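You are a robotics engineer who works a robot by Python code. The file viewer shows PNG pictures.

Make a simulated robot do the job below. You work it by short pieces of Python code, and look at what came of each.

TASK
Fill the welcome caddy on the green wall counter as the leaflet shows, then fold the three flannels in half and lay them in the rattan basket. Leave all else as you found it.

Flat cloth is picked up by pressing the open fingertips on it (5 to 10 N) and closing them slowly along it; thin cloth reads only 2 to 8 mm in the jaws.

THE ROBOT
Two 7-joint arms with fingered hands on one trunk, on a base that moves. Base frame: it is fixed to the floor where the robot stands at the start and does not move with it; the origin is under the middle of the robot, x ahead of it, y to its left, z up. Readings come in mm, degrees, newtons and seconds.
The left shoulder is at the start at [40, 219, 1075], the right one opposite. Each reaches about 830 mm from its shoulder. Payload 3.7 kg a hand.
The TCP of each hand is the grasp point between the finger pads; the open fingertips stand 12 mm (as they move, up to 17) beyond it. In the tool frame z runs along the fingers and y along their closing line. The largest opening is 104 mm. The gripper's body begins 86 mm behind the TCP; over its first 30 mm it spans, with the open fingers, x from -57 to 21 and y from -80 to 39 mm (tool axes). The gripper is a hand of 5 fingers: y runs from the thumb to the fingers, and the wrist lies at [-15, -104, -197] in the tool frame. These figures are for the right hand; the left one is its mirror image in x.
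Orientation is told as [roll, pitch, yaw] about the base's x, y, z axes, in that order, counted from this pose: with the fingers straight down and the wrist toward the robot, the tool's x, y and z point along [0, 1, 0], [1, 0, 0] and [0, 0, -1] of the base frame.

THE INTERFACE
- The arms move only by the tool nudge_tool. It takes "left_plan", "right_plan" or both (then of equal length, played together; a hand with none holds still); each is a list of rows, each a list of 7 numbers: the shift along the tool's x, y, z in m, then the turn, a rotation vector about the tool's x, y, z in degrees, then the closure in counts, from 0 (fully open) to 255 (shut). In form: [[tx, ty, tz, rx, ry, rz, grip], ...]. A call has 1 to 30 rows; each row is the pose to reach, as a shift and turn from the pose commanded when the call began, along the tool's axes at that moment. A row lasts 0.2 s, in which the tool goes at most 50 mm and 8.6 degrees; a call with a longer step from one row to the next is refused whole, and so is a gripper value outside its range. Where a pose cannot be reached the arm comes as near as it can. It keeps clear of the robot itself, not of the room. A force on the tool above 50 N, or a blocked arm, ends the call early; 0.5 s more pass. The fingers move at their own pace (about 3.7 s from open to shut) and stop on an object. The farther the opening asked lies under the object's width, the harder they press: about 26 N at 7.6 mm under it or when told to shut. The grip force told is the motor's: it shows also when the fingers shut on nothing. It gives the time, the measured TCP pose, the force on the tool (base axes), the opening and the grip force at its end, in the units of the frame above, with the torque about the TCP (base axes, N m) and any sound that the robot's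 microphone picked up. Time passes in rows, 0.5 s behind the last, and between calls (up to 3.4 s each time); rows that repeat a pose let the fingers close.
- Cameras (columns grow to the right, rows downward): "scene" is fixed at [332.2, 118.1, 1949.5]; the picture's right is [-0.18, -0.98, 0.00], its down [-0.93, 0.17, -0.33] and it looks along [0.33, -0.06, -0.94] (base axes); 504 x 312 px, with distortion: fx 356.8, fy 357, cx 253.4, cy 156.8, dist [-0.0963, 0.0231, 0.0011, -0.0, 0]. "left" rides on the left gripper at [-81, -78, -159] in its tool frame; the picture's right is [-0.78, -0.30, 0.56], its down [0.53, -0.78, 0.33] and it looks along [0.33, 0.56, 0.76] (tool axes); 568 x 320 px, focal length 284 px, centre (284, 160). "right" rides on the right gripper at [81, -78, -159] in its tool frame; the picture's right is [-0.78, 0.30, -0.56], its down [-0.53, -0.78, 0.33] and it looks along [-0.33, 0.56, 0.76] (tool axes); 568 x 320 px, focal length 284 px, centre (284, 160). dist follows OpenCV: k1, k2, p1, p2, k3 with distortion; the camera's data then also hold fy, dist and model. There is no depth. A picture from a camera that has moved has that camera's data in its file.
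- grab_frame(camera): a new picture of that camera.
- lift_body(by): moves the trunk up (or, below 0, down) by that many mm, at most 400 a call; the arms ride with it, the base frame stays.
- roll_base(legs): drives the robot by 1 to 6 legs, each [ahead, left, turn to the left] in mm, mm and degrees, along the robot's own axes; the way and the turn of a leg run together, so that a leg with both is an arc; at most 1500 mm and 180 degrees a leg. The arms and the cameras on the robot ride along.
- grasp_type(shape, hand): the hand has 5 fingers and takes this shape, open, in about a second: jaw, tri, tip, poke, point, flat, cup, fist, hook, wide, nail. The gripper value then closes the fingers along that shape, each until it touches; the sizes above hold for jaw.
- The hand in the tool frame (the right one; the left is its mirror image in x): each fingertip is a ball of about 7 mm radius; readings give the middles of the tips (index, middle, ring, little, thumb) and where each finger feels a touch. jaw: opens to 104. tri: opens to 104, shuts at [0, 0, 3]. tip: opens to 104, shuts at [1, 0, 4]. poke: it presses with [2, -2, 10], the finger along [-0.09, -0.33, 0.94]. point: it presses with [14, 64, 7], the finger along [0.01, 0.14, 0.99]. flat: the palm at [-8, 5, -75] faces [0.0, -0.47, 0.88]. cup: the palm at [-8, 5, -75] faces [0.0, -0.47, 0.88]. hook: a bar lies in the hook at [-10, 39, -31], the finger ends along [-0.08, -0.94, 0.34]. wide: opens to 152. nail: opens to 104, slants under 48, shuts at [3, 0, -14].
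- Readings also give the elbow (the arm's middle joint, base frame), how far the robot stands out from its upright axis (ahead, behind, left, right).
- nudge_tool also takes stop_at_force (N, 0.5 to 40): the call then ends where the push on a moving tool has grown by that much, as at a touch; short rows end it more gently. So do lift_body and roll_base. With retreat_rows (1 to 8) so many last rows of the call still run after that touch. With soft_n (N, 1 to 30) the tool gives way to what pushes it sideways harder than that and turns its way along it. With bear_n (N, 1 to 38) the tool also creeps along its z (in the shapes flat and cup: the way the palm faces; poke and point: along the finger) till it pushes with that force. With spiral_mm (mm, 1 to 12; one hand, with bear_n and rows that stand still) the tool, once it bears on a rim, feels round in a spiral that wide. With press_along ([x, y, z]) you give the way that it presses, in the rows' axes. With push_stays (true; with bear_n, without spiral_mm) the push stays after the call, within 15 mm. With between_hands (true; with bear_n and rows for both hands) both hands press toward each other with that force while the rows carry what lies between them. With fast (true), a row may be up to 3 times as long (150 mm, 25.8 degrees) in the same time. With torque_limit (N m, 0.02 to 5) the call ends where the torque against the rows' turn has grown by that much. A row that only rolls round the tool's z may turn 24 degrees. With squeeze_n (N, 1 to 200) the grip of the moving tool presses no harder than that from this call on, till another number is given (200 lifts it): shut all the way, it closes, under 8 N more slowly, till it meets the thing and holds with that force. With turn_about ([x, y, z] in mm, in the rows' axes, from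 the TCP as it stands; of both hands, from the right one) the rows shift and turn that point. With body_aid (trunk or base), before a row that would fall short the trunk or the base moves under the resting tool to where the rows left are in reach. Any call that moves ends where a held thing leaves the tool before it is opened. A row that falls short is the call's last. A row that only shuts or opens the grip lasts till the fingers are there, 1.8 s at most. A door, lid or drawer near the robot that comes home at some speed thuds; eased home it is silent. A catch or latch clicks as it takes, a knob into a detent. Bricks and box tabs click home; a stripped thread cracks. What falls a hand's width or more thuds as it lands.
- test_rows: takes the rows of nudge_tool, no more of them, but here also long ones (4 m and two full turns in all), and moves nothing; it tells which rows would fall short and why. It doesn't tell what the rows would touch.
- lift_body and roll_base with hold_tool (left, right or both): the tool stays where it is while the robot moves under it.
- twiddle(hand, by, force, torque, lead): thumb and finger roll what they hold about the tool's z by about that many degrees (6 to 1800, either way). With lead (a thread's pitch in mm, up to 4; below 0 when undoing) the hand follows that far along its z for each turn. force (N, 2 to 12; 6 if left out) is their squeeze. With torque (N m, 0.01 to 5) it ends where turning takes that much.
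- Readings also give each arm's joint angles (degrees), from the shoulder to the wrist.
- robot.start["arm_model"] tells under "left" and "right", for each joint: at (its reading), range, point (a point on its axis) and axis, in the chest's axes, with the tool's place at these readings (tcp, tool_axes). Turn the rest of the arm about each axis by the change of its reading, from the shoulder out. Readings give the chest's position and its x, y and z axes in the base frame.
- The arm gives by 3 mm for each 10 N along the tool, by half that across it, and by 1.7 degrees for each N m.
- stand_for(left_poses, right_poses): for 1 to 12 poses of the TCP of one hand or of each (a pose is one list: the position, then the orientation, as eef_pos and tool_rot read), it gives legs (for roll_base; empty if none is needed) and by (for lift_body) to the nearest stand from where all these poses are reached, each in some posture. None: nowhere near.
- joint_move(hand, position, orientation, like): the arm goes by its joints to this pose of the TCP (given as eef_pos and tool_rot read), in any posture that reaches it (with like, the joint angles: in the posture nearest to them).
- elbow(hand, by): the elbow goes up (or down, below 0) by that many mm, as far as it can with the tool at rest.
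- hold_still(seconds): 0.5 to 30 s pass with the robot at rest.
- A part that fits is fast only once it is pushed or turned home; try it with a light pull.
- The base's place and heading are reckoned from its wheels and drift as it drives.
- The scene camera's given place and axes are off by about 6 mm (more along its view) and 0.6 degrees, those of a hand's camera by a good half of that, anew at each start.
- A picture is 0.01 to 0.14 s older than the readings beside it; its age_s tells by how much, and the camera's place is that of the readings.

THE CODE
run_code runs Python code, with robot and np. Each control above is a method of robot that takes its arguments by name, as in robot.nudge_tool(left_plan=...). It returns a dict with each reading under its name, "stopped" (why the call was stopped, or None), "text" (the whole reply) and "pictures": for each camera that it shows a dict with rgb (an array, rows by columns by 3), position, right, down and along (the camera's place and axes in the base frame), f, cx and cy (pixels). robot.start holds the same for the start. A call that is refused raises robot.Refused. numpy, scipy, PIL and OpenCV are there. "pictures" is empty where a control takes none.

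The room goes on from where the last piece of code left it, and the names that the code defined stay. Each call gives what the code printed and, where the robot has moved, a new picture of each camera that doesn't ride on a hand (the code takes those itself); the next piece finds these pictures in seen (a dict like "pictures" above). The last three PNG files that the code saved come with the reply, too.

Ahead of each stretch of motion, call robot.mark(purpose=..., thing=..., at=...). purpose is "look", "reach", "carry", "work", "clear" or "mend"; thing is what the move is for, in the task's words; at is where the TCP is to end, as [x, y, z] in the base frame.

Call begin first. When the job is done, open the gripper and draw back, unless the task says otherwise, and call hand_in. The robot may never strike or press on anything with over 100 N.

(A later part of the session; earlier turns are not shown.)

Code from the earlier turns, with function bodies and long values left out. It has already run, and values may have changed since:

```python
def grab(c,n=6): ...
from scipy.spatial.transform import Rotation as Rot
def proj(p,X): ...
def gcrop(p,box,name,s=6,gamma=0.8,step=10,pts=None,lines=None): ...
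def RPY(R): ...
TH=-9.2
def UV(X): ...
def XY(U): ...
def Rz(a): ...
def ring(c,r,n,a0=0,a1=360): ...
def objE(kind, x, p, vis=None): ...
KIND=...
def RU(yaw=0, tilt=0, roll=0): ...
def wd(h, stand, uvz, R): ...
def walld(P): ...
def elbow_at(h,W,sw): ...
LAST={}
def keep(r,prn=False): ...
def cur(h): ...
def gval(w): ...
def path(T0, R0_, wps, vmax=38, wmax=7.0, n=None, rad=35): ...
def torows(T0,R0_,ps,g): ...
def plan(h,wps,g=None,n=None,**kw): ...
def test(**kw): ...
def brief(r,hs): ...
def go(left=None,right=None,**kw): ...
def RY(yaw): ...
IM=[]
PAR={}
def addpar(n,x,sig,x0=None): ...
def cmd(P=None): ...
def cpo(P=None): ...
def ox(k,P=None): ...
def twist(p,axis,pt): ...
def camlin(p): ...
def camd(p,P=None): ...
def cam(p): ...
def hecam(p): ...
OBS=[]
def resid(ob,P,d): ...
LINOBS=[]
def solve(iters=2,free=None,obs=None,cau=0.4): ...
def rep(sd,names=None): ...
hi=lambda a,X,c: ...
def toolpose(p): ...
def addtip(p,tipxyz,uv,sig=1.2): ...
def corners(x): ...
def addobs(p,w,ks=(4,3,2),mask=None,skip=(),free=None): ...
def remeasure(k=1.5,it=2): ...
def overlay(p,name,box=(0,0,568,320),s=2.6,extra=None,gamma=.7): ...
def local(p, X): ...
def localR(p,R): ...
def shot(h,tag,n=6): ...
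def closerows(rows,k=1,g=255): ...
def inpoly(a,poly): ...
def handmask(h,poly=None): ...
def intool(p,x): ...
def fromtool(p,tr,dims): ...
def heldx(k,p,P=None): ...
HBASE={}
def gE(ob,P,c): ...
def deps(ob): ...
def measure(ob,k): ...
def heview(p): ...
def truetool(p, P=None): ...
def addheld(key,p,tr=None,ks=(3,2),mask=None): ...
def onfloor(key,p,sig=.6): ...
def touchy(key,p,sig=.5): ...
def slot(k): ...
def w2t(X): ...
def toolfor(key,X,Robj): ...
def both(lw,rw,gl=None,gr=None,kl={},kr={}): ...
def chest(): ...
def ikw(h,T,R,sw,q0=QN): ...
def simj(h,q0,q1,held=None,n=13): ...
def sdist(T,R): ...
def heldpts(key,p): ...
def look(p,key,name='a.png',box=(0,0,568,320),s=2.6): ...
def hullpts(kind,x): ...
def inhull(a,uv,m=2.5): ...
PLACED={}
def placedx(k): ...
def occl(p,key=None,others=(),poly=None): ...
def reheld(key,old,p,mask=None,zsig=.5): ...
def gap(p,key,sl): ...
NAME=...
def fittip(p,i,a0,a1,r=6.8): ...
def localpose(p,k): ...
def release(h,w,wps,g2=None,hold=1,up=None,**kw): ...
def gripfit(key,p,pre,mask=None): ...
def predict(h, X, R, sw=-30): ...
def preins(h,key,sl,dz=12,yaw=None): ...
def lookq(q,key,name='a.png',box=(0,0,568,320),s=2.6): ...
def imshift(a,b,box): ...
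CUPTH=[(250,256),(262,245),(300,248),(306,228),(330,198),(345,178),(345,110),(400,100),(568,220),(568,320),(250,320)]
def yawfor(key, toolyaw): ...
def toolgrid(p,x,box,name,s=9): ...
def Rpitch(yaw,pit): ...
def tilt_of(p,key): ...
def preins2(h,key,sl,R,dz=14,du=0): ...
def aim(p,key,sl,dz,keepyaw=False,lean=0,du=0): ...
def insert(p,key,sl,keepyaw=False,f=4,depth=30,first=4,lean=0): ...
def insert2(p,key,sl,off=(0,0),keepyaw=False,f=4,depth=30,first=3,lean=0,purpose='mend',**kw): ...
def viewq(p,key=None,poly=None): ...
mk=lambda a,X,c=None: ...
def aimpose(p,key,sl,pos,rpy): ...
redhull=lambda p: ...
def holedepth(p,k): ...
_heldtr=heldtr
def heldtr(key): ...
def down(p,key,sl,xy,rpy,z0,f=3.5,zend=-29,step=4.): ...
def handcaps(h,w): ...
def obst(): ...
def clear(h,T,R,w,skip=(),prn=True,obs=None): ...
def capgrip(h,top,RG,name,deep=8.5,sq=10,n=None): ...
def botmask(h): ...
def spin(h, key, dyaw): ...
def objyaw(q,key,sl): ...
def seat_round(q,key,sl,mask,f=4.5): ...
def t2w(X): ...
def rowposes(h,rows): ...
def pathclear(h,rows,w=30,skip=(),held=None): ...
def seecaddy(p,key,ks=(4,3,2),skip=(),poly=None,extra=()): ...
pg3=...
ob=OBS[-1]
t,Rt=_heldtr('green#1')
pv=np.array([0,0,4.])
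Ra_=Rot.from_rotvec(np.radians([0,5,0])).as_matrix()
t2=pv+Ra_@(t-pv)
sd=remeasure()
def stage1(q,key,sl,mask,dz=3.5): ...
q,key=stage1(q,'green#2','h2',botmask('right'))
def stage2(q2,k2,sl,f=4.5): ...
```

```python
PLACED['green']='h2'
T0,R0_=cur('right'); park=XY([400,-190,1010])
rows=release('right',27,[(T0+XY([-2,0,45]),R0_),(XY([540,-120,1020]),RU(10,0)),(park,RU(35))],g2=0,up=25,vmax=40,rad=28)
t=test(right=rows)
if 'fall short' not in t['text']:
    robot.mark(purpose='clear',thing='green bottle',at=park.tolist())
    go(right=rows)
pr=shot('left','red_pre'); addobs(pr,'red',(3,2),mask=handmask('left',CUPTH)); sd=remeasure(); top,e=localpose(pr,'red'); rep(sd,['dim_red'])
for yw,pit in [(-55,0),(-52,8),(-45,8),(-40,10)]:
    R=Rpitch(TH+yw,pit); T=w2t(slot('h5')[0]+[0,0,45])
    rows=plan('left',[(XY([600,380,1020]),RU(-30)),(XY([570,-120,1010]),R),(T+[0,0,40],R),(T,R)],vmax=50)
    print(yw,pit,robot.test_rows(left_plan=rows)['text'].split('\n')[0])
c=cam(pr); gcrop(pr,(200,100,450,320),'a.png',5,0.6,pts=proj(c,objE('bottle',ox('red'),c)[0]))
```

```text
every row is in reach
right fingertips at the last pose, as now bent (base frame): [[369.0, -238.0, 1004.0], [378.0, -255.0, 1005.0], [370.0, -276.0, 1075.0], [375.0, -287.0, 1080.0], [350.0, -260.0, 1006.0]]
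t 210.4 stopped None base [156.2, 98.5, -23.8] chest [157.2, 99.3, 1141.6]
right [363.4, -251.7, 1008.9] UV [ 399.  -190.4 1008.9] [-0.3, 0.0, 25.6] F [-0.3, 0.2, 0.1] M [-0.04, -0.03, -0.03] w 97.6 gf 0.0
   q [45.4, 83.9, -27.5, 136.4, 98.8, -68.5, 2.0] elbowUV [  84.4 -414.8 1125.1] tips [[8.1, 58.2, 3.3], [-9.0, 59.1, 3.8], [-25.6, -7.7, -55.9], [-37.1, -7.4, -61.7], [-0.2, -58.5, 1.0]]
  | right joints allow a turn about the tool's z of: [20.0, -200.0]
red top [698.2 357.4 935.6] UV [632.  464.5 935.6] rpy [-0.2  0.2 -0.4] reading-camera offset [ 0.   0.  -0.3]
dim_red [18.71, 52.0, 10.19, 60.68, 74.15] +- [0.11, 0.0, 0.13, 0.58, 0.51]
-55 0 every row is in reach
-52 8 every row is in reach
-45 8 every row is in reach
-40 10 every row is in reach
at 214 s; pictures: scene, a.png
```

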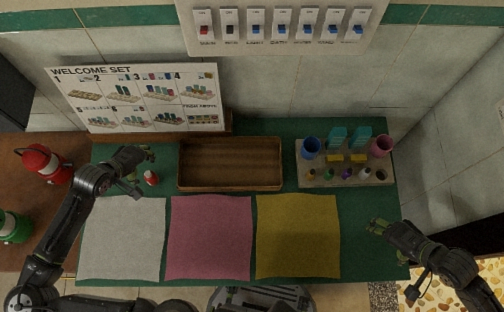

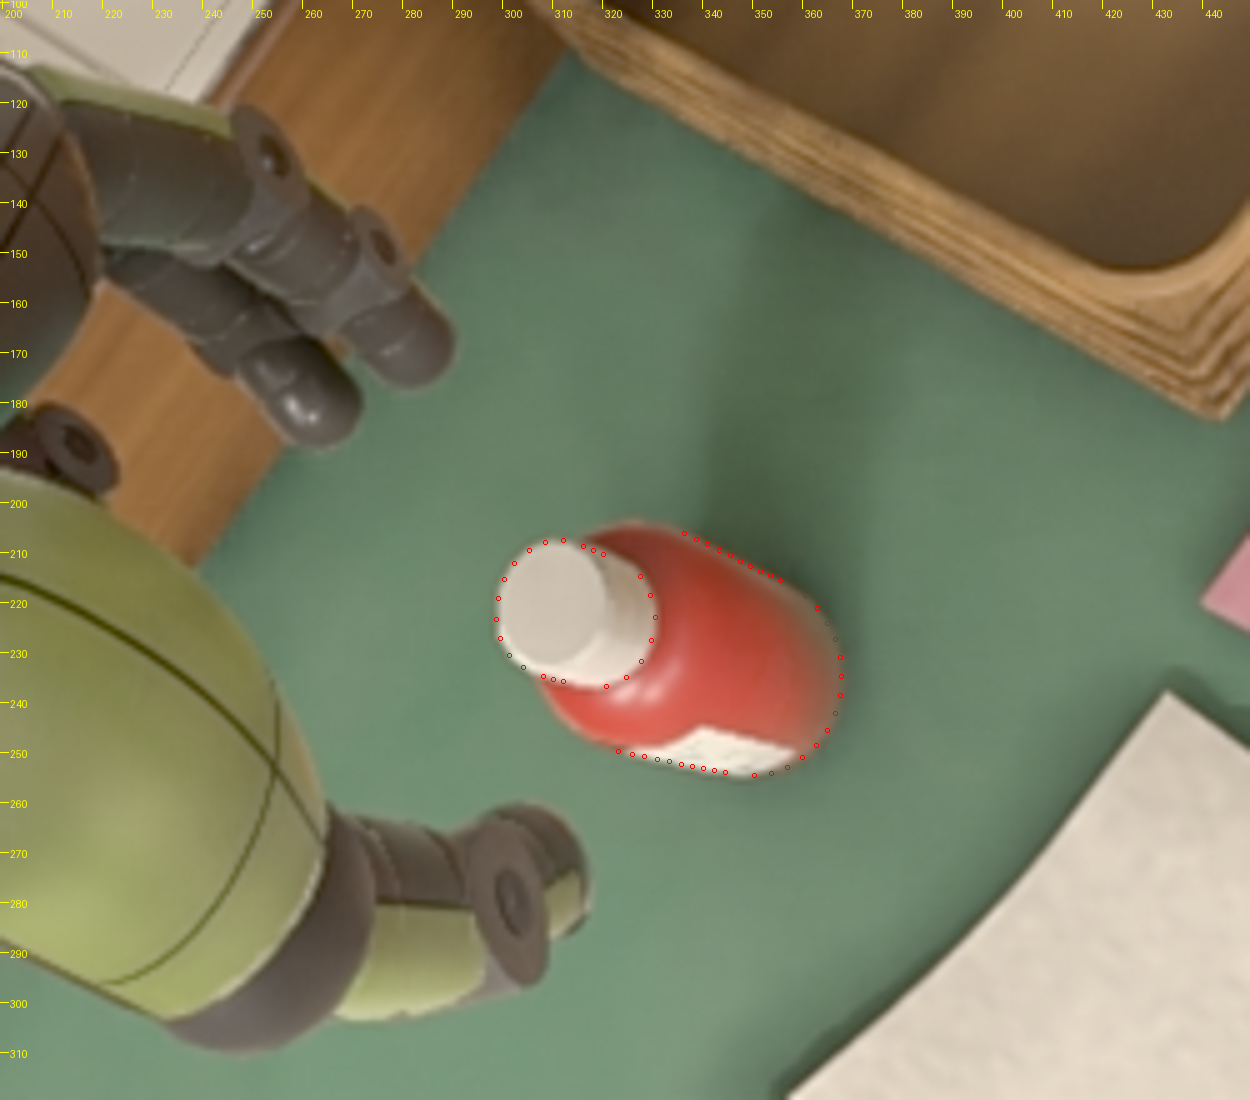

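```python
def capgrip(h,top,RG,name,deep=8.5,sq=10,n=None,w=28):
    G=top-[0,0,deep]-RG@[0,1.0,3.5]; T0,_=cur(h)
    robot.mark(purpose='reach',thing=name,at=G.tolist())
    rows=plan(h,[(np.r_[G[:2],T0[2]-15],RG),(G,RG)],g=gval(w),vmax=14,rad=8,n=n)
    t=robot.test_rows(**{h+'_plan':rows}); 
    if 'fall short' in t['text']: print(t['text']); return None
    return go(**{h:closerows(rows,2)},squeeze_n=sq)
RG=Rpitch(TH-30,6)
r=capgrip('left',top,RG,'red bottle',deep=7,sq=13,w=36,n=5)
pr2=shot('left','red_grip'); gripfit('red#1',pr2,pr,mask=botmask('left')); tilt_of(pr2,'red#1')
gcrop(pr2,(230,130,410,300),'b.png',6,0.7,pts=heldpts('red#1',pr2))
if r and 12<r['left_grip_width']<24 and r['left_gripper_force']>4:
    Tp,Rp=preins('left','red#1','h5',dz=12,yaw=spin('left','red#1',-20)); print(UV(Tp),RPY(Rp))
    T0,R0_=cur('left')
    rows=plan('left',[(T0+XY([-5,0,65]),R0_),(XY([610,410,1030]),None),(XY([575,-120,1030]),Rp),(Tp+XY([-14,8,52]),Rp),(Tp,Rp)],vmax=42,rad=28)
    t=test(left=rows); pathclear('left',rows,20,skip=('red',))
    bt=[t2w(T+R@heldtr('red#1')[0]) for T,R in rowposes('left',rows)]; print(np.round(UV(np.array(bt))).tolist())
    if 'fall short' not in t['text']:
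        robot.mark(purpose='carry',thing='red bottle to its hole in the welcome caddy',at=Tp.tolist())
        go(left=rows); pr3=shot('left','red_ins')
        reheld('red#2','red#1',pr3,mask=botmask('left'),zsig=1); q=seecaddy(pr3,'red#2')
        sd=remeasure(); sd=remeasure(); rep(sd,['h_red#1','h_red#2'])
        gap(q,'red#2','h5'); lookq(q,'red#2','a.png',(200,100,500,320),4.5)
```

```text
t 217.3 stopped None base [156.2, 98.5, -23.8] chest [157.0, 99.2, 1141.6]
left [697.1, 358.8, 932.3] UV [630.8 465.6 932.3] [0.0, -6.0, -39.3] F [-0.4, -0.2, 0.8] M [0.07, -0.04, 0.05] w 20.5 gf 12.9
   q [83.0, 104.1, -89.1, 113.5, 95.4, -41.4, -9.1] elbowUV [ 256.8  641.4 1149.1] tips [[-8.4, 16.6, 3.5], [9.3, 15.7, 3.7], [25.1, -6.2, -63.5], [36.5, -5.4, -70.4], [-0.9, -17.7, 2.9]]
  | left_touch: [[-5.4, 11.9, 4.6], [5.0, 14.0, 8.8], -, -, [0.7, -14.1, 4.9]] | left joints allow a turn about the tool's z of: [170.0, -160.0]
red#1 [-0.15, -5.82, 70.31, 0.37, -0.59, -0.0] n 46 med 0.15
red#1 lean (counter axes) [-0.   0.4  9.1]
[ 615.1 -253.9  976.5] [  0.2  -6.2 -59.7]
every row is in reach
left fingertips at the last pose, as now bent (base frame): [[570.0, -368.0, 974.0], [585.0, -359.0, 974.0], [585.0, -327.0, 1041.0], [594.0, -320.0, 1045.0], [560.0, -334.0, 971.0]]
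hand clearance [('pink', (41.2, 21)), ('white', (41.5, 21)), ('tealR', (61.7, 21)), ('amber', (73.5, 13))]
[[633.0, 468.0, 882.0], [629.0, 465.0, 920.0], [621.0, 437.0, 944.0], [613.0, 402.0, 957.0], [610.0, 362.0, 958.0], [608.0, 321.0, 958.0], [605.0, 281.0, 958.0], [603.0, 241.0, 958.0], [600.0, 201.0, 958.0], [598.0, 161.0, 958.0], [595.0, 121.0, 958.0], [593.0, 81.0, 958.0], [590.0, 40.0, 958.0], [587.0, 0.0, 958.0], [585.0, -40.0, 958.0], [582.0, -80.0, 958.0], [582.0, -120.0, 958.0], [589.0, -159.0, 958.0], [597.0, -199.0, 957.0], [605.0, -236.0, 954.0], [615.0, -249.0, 924.0], [620.0, -252.0, 905.0]]
t 225.7 stopped None base [156.1, 98.5, -23.8] chest [157.5, 95.2, 1139.9]
left [570.0, -349.6, 975.8] UV [ 618.6 -254.   975.8] [0.1, -6.2, -59.6] F [-0.2, -0.2, -0.6] M [0.02, -0.04, 0.05] w 20.2 gf 13.1
   q [91.3, -16.4, -87.0, 52.2, 63.1, -57.3, 40.1] elbowUV [ 494.3  144.1 1148. ] tips [[-8.4, 16.6, 3.5], [9.3, 15.7, 3.7], [24.4, -4.1, -65.4], [37.4, -4.9, -70.5], [-0.9, -17.7, 2.9]]
  | left_touch: [[-5.9, 12.6, 4.7], [4.9, 14.0, 8.6], -, -, [1.2, -13.7, 4.7]] | left joints allow a turn about the tool's z of: [40.0, -20.0]
caddy pts 28 med 0.09 shift [0.14, 0.28, -0.01] eps [-0.0, 0.21, 0.1, -0.01, -0.01, 0.01]
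h_red#1 [-0.35, -6.04, 70.07, 0.4, -0.63, 0.0] +- [0.56, 0.48, 0.98, 0.42, 0.35, 0.0]
h_red#2 [-1.98, -6.27, 69.65, 0.55, -2.08, -0.0] +- [0.59, 0.49, 1.13, 0.46, 0.38, 0.0]
object bottom minus slot (caddy axes) [0.91, -0.89, 12.28] roll,pitch,yaw [-1.19, 1.05, -11.42]
at 227 s; pictures: scene, b.png, a.png
```

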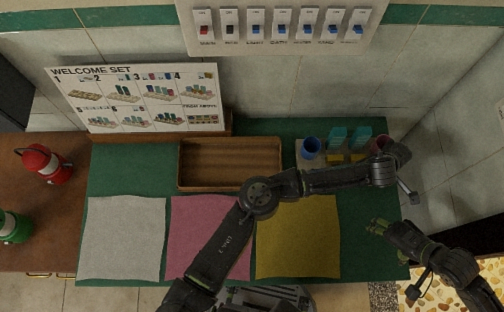

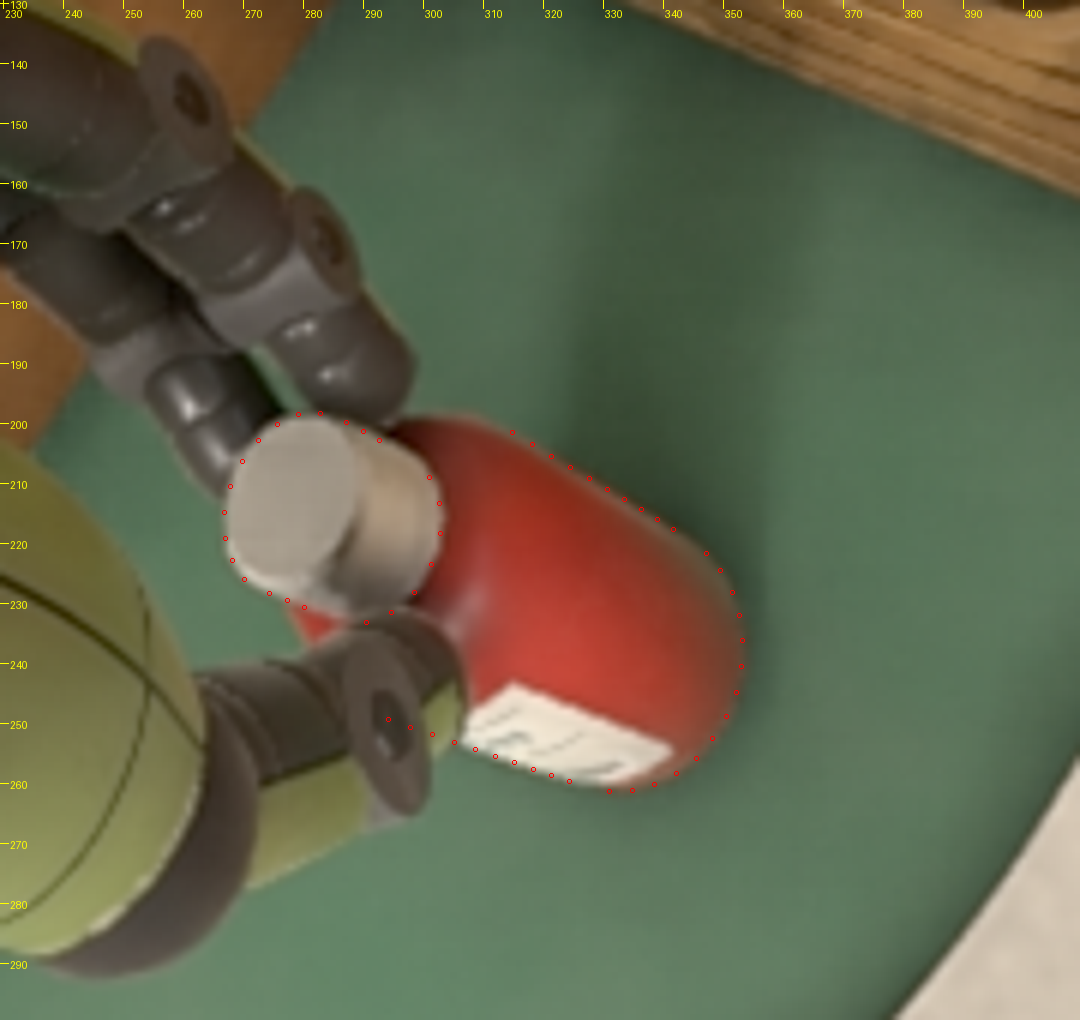

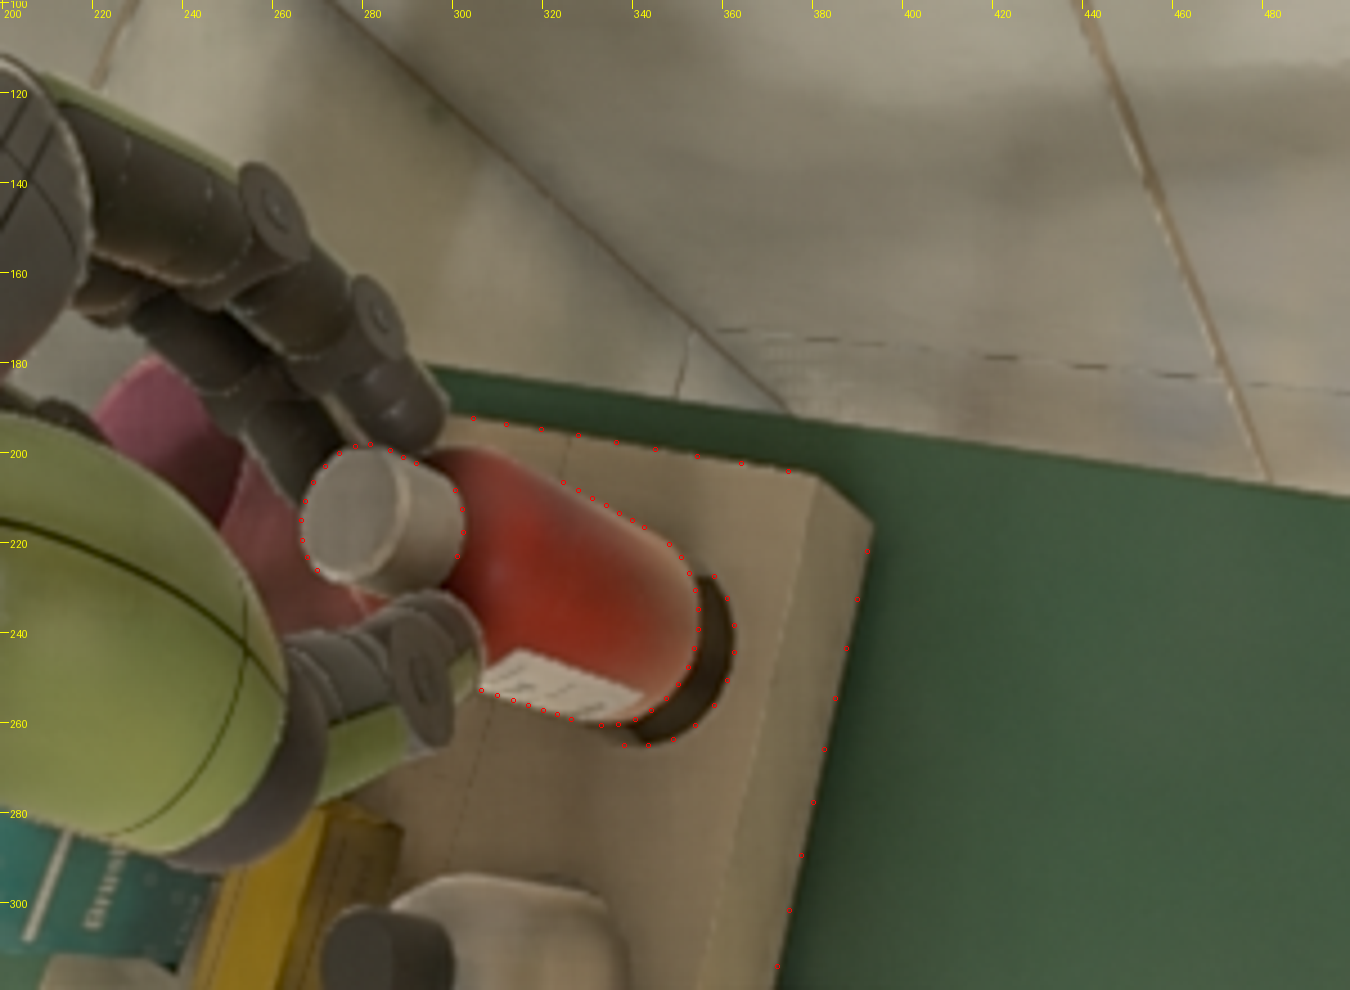

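```python
import inspect
print(cur('left'))
print(PLACED)
```

```text
(array([ 570. , -349.6,  975.8]), array([[ 0.9,  0.5,  0.1],
       [ 0.5, -0.9, -0.1],
       [ 0. ,  0.1, -1. ]]))
{'tealR': 'tealR', 'tealL': 'tealL', 'pink': 'cupR', 'blue': 'cupL', 'soapR': 'soapR', 'soapL': 'soapL', 'amber': 'h1', 'white': 'h4', 'purple': 'h3', 'green': 'h2'}
at 227 s; pictures: none, as the robot has not moved
```

```python
q,key=stage1(q,'red#2','h5',botmask('left'))
```

```text
t 227.5 stopped None base [156.2, 98.5, -23.8] chest [157.5, 95.2, 1139.9]
left [566.9, -349.5, 967.3] UV [ 615.5 -254.4  967.3] [1.5, -6.0, -59.8] F [-0.3, -0.2, -0.4] M [0.05, -0.04, 0.05] w 19.5 gf 12.7
   q [90.8, -17.0, -88.1, 52.4, 61.7, -57.6, 40.9] elbowUV [ 492.9  140.6 1145.8] tips [[-8.8, 16.8, 4.4], [9.3, 15.7, 3.7], [24.4, -4.1, -65.4], [37.4, -4.9, -70.5], [-0.9, -17.7, 2.9]]
  | left_touch: [[-7.4, 13.7, 5.2], [5.0, 13.4, 9.1], -, -, [0.0, -13.0, 4.6]] | left joints allow a turn about the tool's z of: [40.0, -20.0]
caddy pts 17 med 0.06 shift [0.14, 0.19, -0.0] eps [-0.08, 0.11, 0.01, -0.01, -0.01, 0.0]
object bottom minus slot (caddy axes) [-1.1, 0.01, 3.75] roll,pitch,yaw [0.28, 0.41, -11.39]
at 228 s; pictures: scene, a.png
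```

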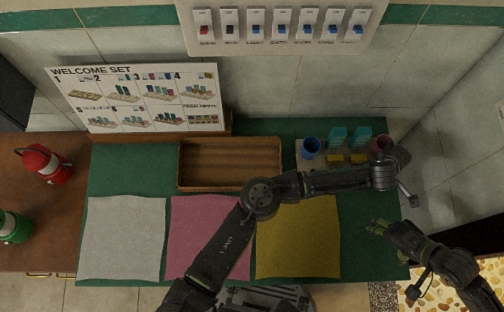

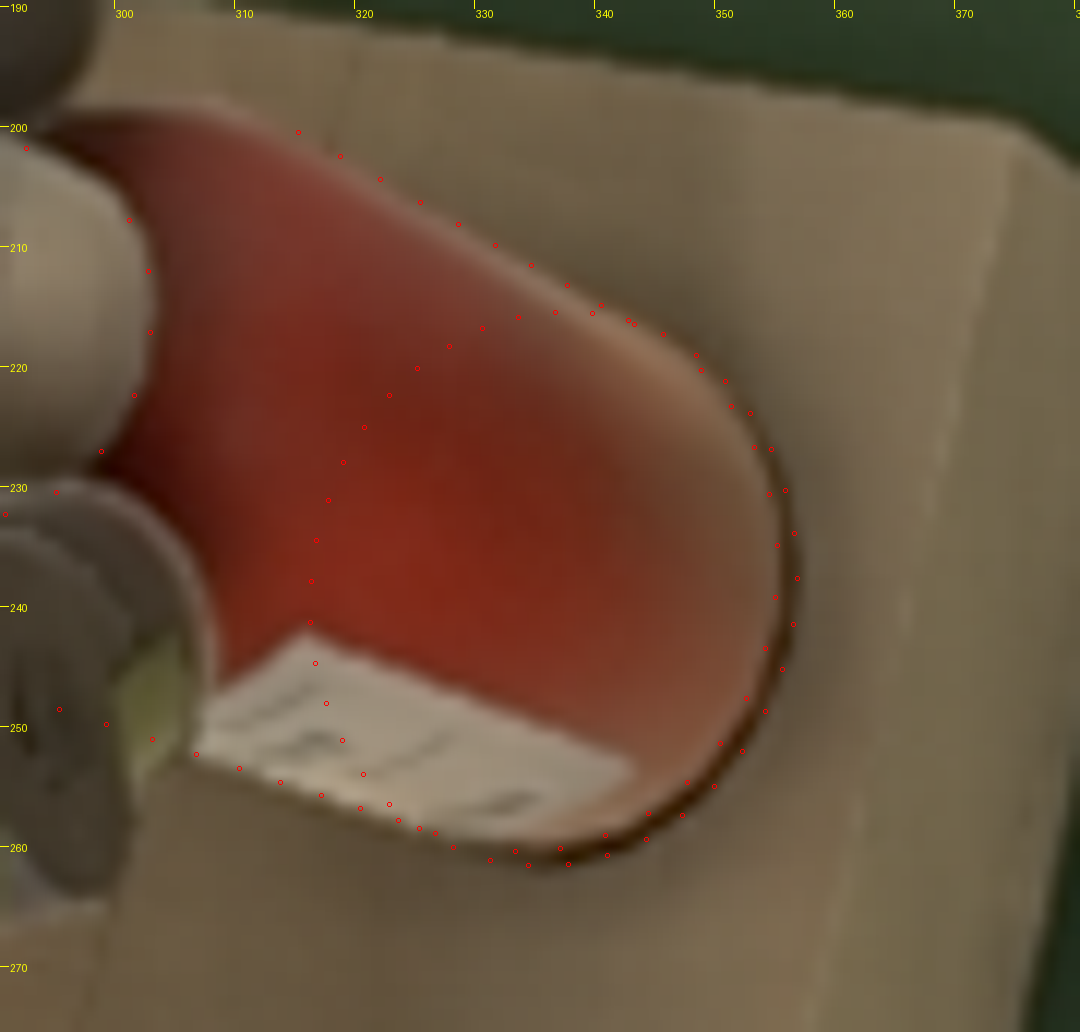

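```python
d=stage2(q,key,'h5')
```

```text
object bottom minus slot (caddy axes) [-1.1, 0.01, 3.75] roll,pitch,yaw [0.28, 0.41, -11.39]
t 231.9 stopped stopped in row 5 (left hand): the force on the tool changed by as much as was asked; the commanded pose now lies on the row's line, as far along as the tool got base [156.2, 98.5, -23.8] chest [157.4, 95.2, 1139.9]
left [567.8, -350.1, 964.6] UV [ 616.5 -254.8  964.6] [1.9, -6.2, -59.9] F [0.0, -0.2, 1.1] M [0.06, -0.04, 0.05] w 20.5 gf 13.0
   q [90.5, -17.1, -88.2, 52.3, 61.0, -57.4, 40.9] elbowUV [ 493.   140.6 1144.1] tips [[-8.8, 16.8, 4.4], [9.3, 15.7, 3.7], [24.4, -4.1, -65.4], [37.4, -4.9, -70.5], [0.4, -17.6, 1.9]]
  | left_touch: [[-7.8, 12.9, 4.8], [5.1, 13.5, 9.4], -, -, [0.2, -13.0, 5.0]] | left joints allow a turn about the tool's z of: [40.0, -20.0] | stopped in row 5 (left hand): the force on the tool changed by as much as was asked; the commanded pose now lies on the row's line, as far along as the tool got
sunk by -1.1
at 233 s; pictures: scene, b.png
```

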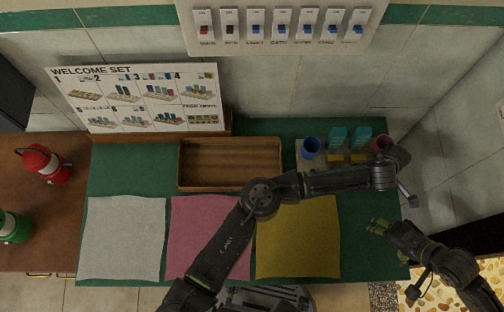

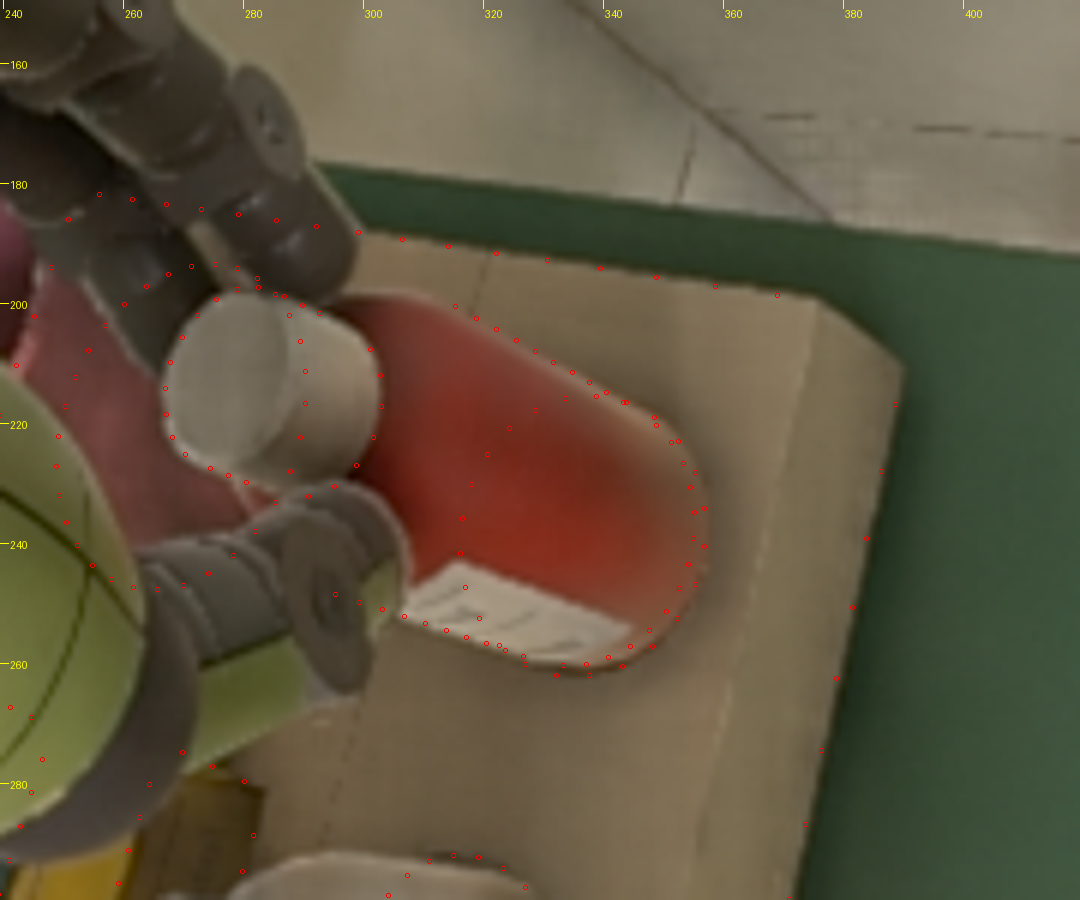

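```python
p=grab('left','tmp.png') if False else None
r=robot.grab_frame(camera='left'); p=r['pictures']['left']
gcrop(p,(290,185,375,275),'a.png',12,0.6)
print(LAST.keys())
```

```text
dict_keys(['stopped', 'text', 'clock', 'left_eef_pos', 'left_tool_rot', 'left_contact_force', 'left_ft_torque', 'left_grip_width', 'left_gripper_force', 'left_shape', 'left_fingertips', 'left_joint angles', 'left_elbow', 'right_eef_pos', 'right_tool_rot', 'right_contact_force', 'right_ft_torque', 'right_grip_width', 'right_gripper_force', 'right_shape', 'right_fingertips', 'right_joint angles', 'right_elbow', 'trunk travel left (down, up)', 'robot x, y, heading', 'stands out', 'chest position', 'chest axes', 'arm_model', "right joints allow a turn about the tool's z of", 'left_mean force', 'right_mean force', 'right_touch', "left joints allow a turn about the tool's z of", 'stopped in row 9 (right hand)', 'left_touch', 'stopped in row 9 (left hand)', 'stopped in row 5 (right hand)', 'stopped in row 10 (right hand)', 'stopped in row 5 (left hand)'])
at 235 s; pictures: a.png
```

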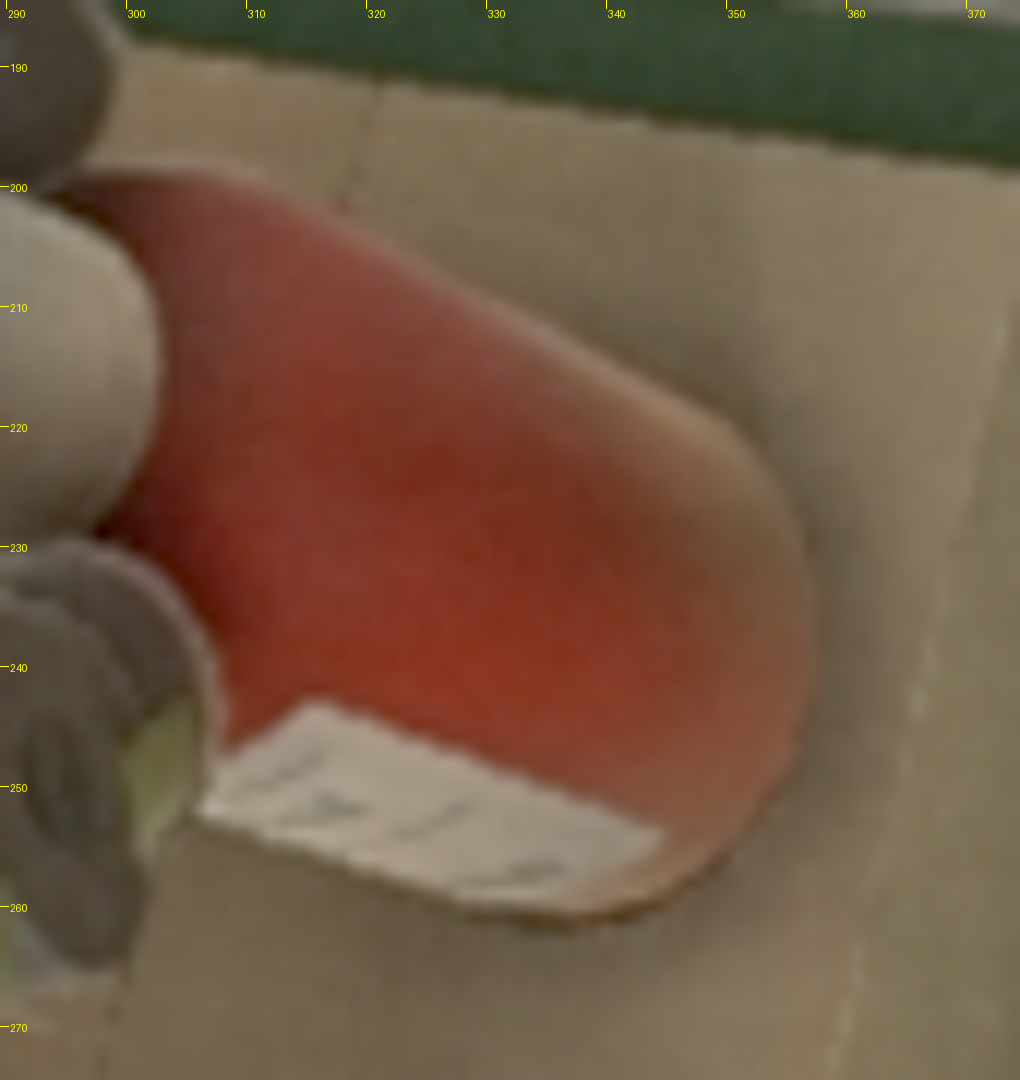

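```python
m=cmd(); print({k:round(float(v),2) for k,v in m.items()})
print([k for k in PAR if 'red' in k], KIND['red'])
print({k:np.round(PAR[k],2).tolist() for k in PAR if k in('DIM','OD','bot','red','BM','RM') or k.startswith('d_')})
print([k for k in PAR if not k.startswith(('eps','cs_','h_'))])
print([ (p_['tag']) for p_ in IM[-5:]])
```

```text
{'D': 154.41, 'W': 299.84, 'H': 31.04, 'ub': -49.96, 'p': 56.0, 'rb': 15.36, 'rr': 19.37, 'v5': -111.99, 'uc': 31.97, 'vc': 111.96, 'rc': 28.41, 'ut': 51.16, 'vt': 36.91, 'ta': 28.56, 'tb': 42.49, 'us': 1.15, 'vs': 37.0, 'sa': 22.73, 'sb': 52.68, 'v1': 116.03}
['dim_red', 'o_red', 'eps_red_pre', 'h_red#1', 'eps_red_grip', 'h_red#2', 'eps_red_ins', 'cs_red_ins', 'h_red#3', 'eps_red_ins2', 'cs_red_ins2', 'eps_red_in'] bottle
{}
['scene', 'he_left', 'dq_left', 'arm_left', 'he_right', 'dq_right', 'arm_right', 'base0', 'CM', 'zc', 'caddy', 'dim_teal', 'dim_soap', 'dim_cup', 'dim_bot', 'dim_red', 'o_purple', 'o_amber', 'o_green', 'o_white', 'o_red', 'o_soapR', 'o_soapL', 'o_tealL', 'o_tealR', 'o_blue', 'o_pink', 'base1']
['red_pre', 'red_grip', 'red_ins', 'red_ins2', 'red_in']
at 235 s; pictures: none, as the robot has not moved
```

```python
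print(PAR['dim_red'],PAR['dim_bot'])
pin=IM[-1]; pprev=IM[-2]
reheld('red#4','red#3',pin,mask=botmask('left'),zsig=1.0); q3=seecaddy(pin,'red#4',ks=(2,1.5)); remeasure(); _=gap(q3,'red#4','h5')
print(PAR['h_red#3'],PAR['h_red#4'])
X,yw=slot('h5'); m=cmd()
hp=proj(cam(q3),ring(X,m['rr'],60)[0])
gcrop(pin,(290,185,375,275),'a.png',12,0.6,pts=np.vstack([hp,heldpts('red#4',pin)]))
hp=proj(cam(q),ring(X,m['rr'],60)[0])
gcrop(pprev,(290,185,375,275),'b.png',12,0.6)
# where was the empty hole seen best
p0=IM[-3]; qq=[ob['p'] for ob in OBS if ob['p']['tag']==p0['tag'] and ob['what']=='caddy'][0]
hp=proj(cam(qq),ring(X,m['rr'],60)[0]); gcrop(p0,(290,185,385,285),'c.png',11,0.6,pts=hp)
print(UV(cam(q3)['position']), UV(X))
```

```text
[18.6 52.  10.2 61.  74.5] [14.3 58.   7.4 66.  80.8]
caddy pts 17 med 0.07 shift [0.13, 0.11, -0.01] eps [-0.07, 0.06, 0.02, -0.0, -0.0, 0.01]
object bottom minus slot (caddy axes) [-1.13, -0.16, 1.39] roll,pitch,yaw [-0.05, 1.47, -11.53]
[-2.5 -6.4 69.7  0.9 -2.  -0. ] [-3.8 -7.5 69.2  1.6 -3.3 -0. ]
Traceback (most recent call last):
  File "code90", line 11, in <module>
    p0=IM[-3]; qq=[ob['p'] for ob in OBS if ob['p']['tag']==p0['tag'] and ob['what']=='caddy'][0]
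                                            ~~~~~~~^^^^^^^
KeyError: 'tag'
at 235 s; pictures: a.png, b.png
```

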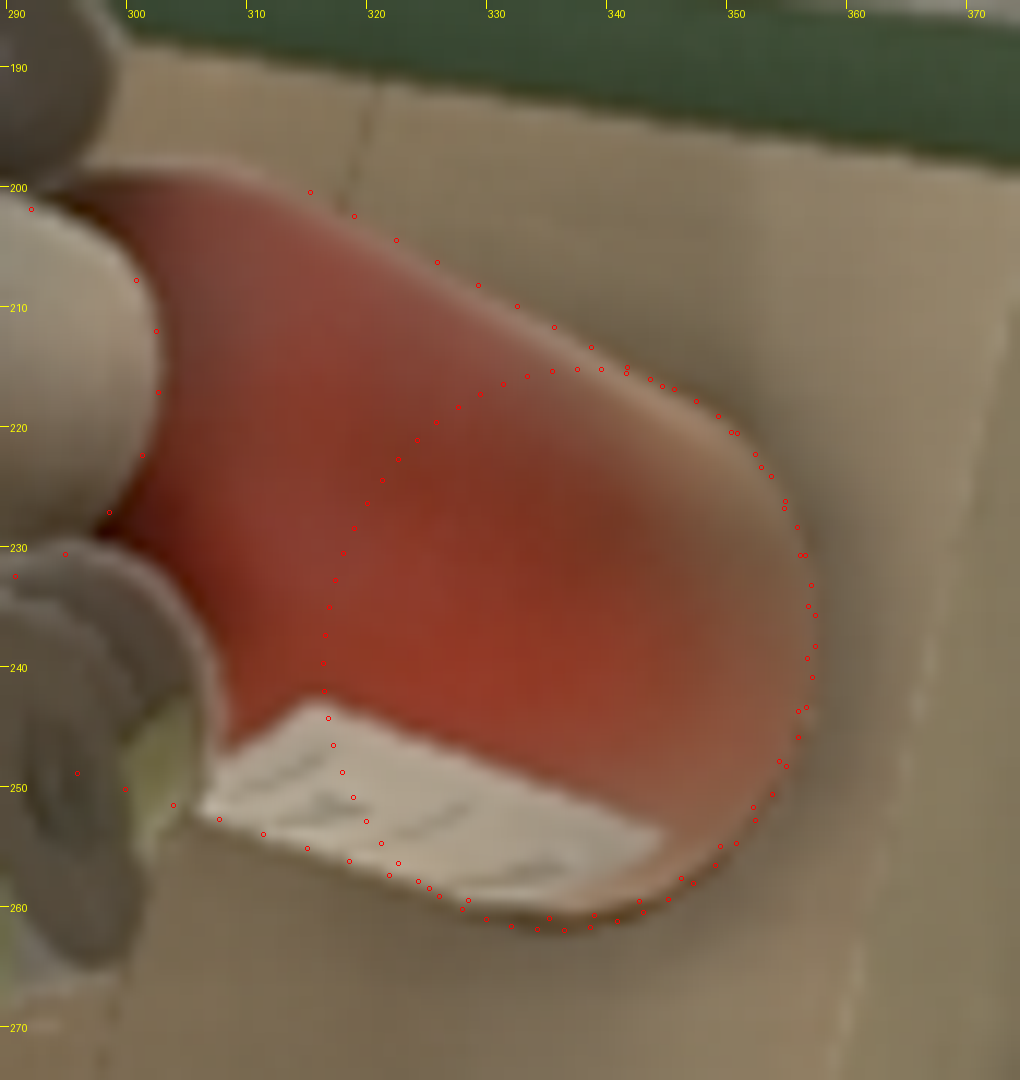

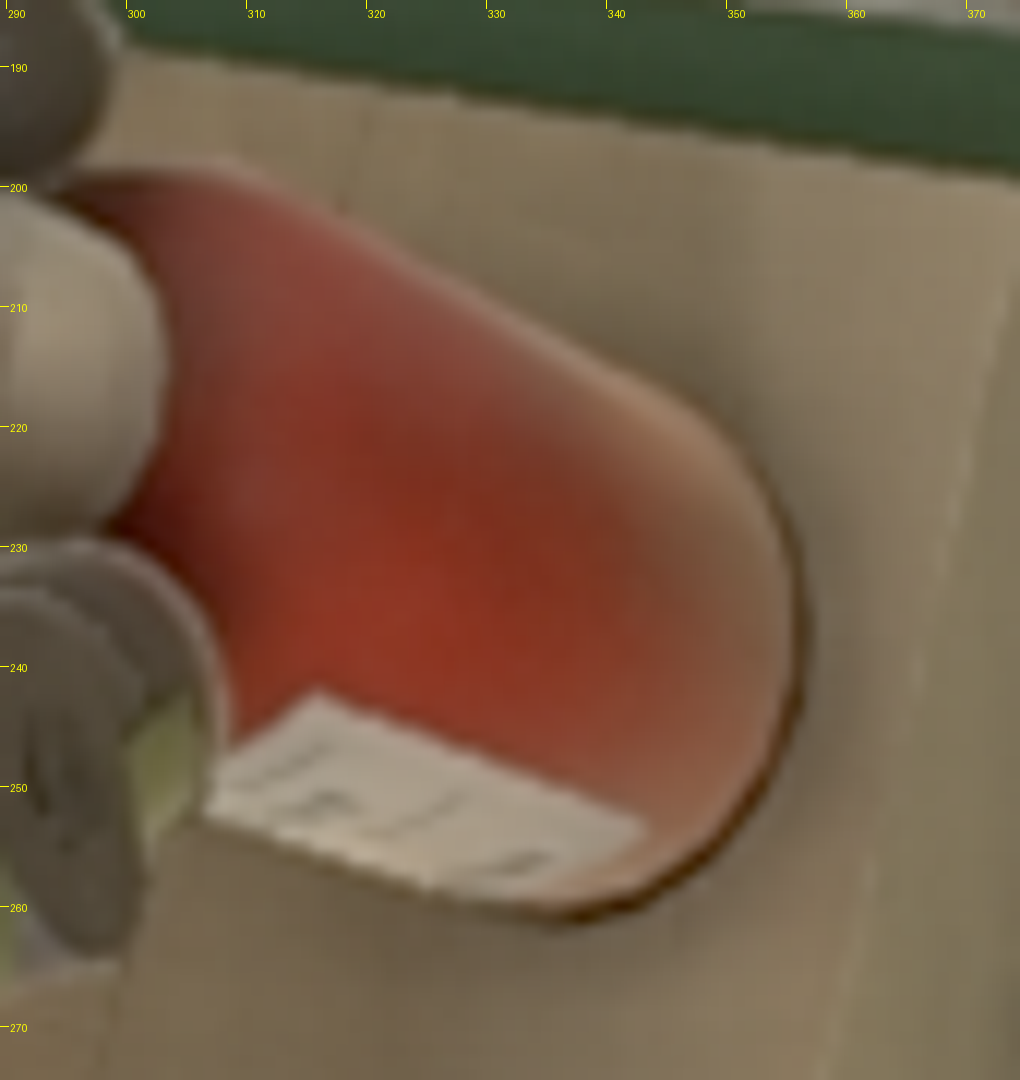

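```python
Xo,Ro,X,yw=gap(q3,'red#4','h5')
ray=Rz(-yw)@(Xo-cam(q3)['position']); ray/=-ray[2]; print('ray',ray)
BIAS=-ray*0.95   # model minus truth
print('true offset',Rz(-yw)@(Xo-X)-BIAS)
yo=objyaw(q3,'red#4','h5')
T0,R0_=cur('left'); Ta,Ra_=aimpose(q3,'red#4','h5',BIAS+[0,0,2.0],(0,0.5,yo))
print(UV(T0),UV(Ta),Rot.from_matrix(R0_.T@Ra_).as_rotvec(degrees=True))
robot.mark(purpose='mend',thing='red bottle into its place in the welcome caddy',at=(Ta-[0,0,27]).tolist())
go(left=torows(T0,R0_,[(T0+[0,0,1.5],R0_),(Ta,Ra_)],255))
p=shot('left','red_ins3'); reheld('red#5','red#4',p,mask=botmask('left'),zsig=.3); q4=seecaddy(p,'red#5',ks=(2,1.5)); remeasure(); Xo,Ro,X,yw=gap(q4,'red#5','h5')
print('true offset',np.round(Rz(-yw)@(Xo-X)-BIAS,2).tolist())
gcrop(p,(290,185,375,275),'a.png',12,0.6)
```

```text
object bottom minus slot (caddy axes) [-1.13, -0.16, 1.39] roll,pitch,yaw [-0.05, 1.47, -11.53]
ray [ 0.6 -0.1 -1. ]
true offset [-0.6 -0.2  0.4]
[ 616.5 -254.8  964.6] [ 616.7 -254.3  965.9] [-0.7  0.6  0. ]
t 235.6 stopped None base [156.1, 98.5, -23.8] chest [157.6, 95.2, 1139.9]
left [567.8, -349.7, 965.0] UV [ 616.4 -254.4  965. ] [2.6, -6.7, -60.0] F [-0.3, -0.3, -0.6] M [0.04, -0.04, 0.04] w 20.5 gf 13.1
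   q [90.6, -16.9, -88.6, 53.1, 60.1, -57.5, 41.8] elbowUV [ 493.   140.6 1144.1] tips [[-8.0, 17.4, 3.8], [9.3, 15.7, 3.7], [24.4, -4.1, -65.4], [37.4, -4.9, -70.5], [0.4, -17.6, 1.9]]
  | left_touch: [[-5.4, 13.4, 5.3], [5.1, 13.1, 7.3], -, -, [1.2, -13.0, 4.8]] | left joints allow a turn about the tool's z of: [40.0, -20.0]
caddy pts 18 med 0.06 shift [0.06, 0.17, 0.01] eps [-0.03, 0.1, -0.0, -0.01, -0.0, -0.0]
object bottom minus slot (caddy axes) [-0.87, 0.64, 2.63] roll,pitch,yaw [0.55, 0.7, -11.48]
true offset [-0.3, 0.57, 1.68]
at 236 s; pictures: scene, a.png
```

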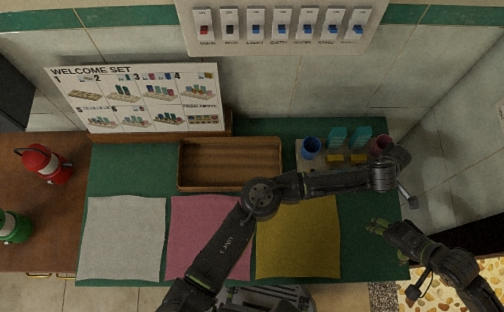

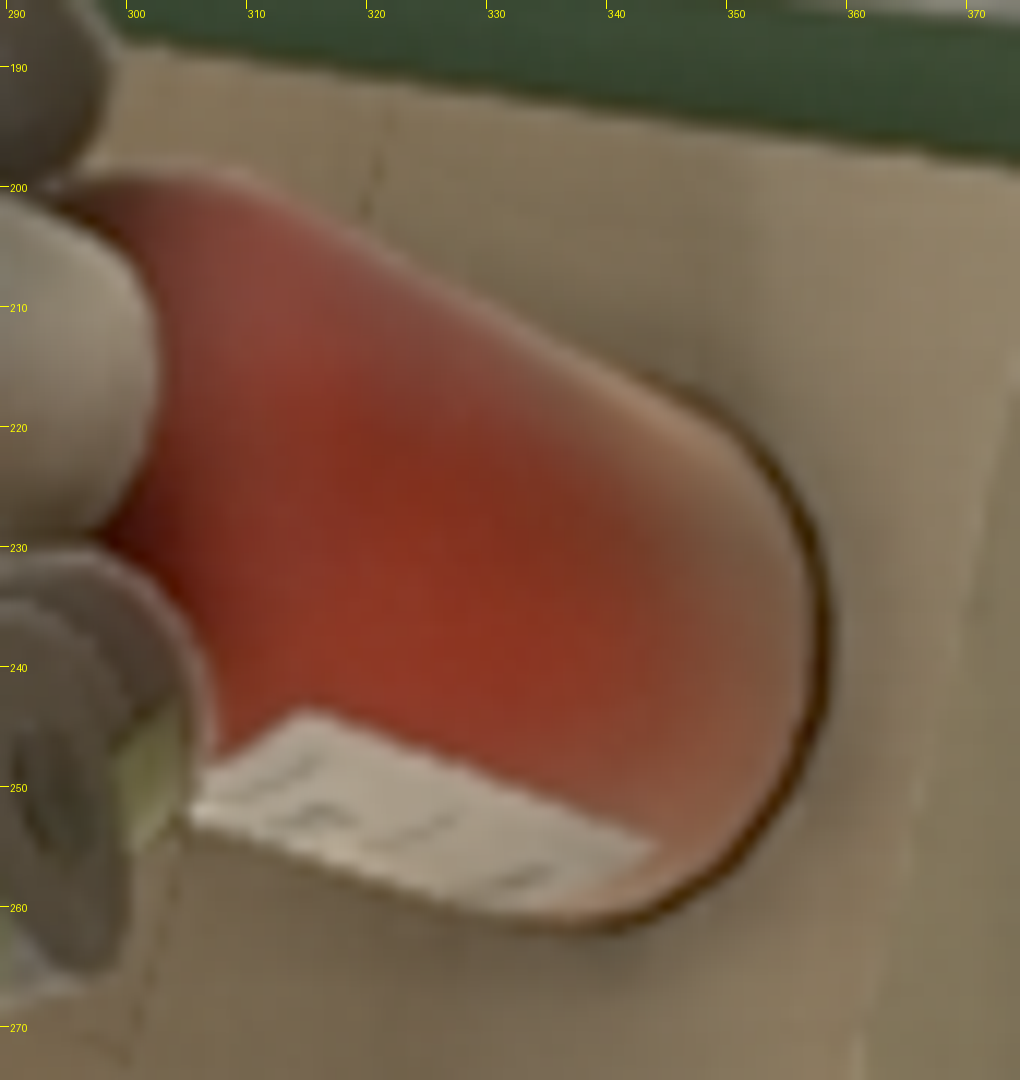

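```python
T0,R0_=cur('left'); zs=np.r_[-1,-2.5,np.arange(-5,-33.1,-4)]
robot.mark(purpose='carry',thing='red bottle into its place in the welcome caddy',at=(T0-[0,0,26]).tolist())
ps_=[(T0+XY([0.35,-0.15,z]),R0_) for z in zs]
r=go(left=torows(T0,R0_,ps_,255),stop_at_force=4.5); print('sunk by',T0[2]-r['left_eef_pos'][2]-1.7)
p=shot('left','red_in2'); gcrop(p,(240,150,420,300),'b.png',6,0.6,step=20)
```

```text
t 238.0 stopped stopped in row 4 (left hand): the force on the tool changed by as much as was asked; the commanded pose now lies on the row's line, as far along as the tool got base [156.2, 98.5, -23.8] chest [157.4, 95.2, 1139.9]
left [568.3, -350.0, 964.6] UV [ 616.9 -254.6  964.6] [2.6, -6.7, -60.0] F [-0.1, 0.0, 1.2] M [0.06, -0.04, 0.05] w 19.8 gf 13.2
   q [90.4, -17.0, -88.3, 52.9, 59.9, -57.5, 41.5] elbowUV [ 492.9  140.5 1142.9] tips [[-8.6, 15.5, 3.3], [8.9, 17.3, 3.3], [24.4, -4.1, -65.4], [37.4, -4.9, -70.5], [0.7, -18.0, 3.1]]
  | left_touch: [[-6.6, 11.4, 4.5], [5.6, 13.0, 7.5], -, -, [1.5, -13.1, 4.7]] | left joints allow a turn about the tool's z of: [40.0, -20.0] | stopped in row 4 (left hand): the force on the tool changed by as much as was asked; the commanded pose now lies on the row's line, as far along as the tool got
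sunk by -1.3000000000000227
at 239 s; pictures: scene, b.png
```

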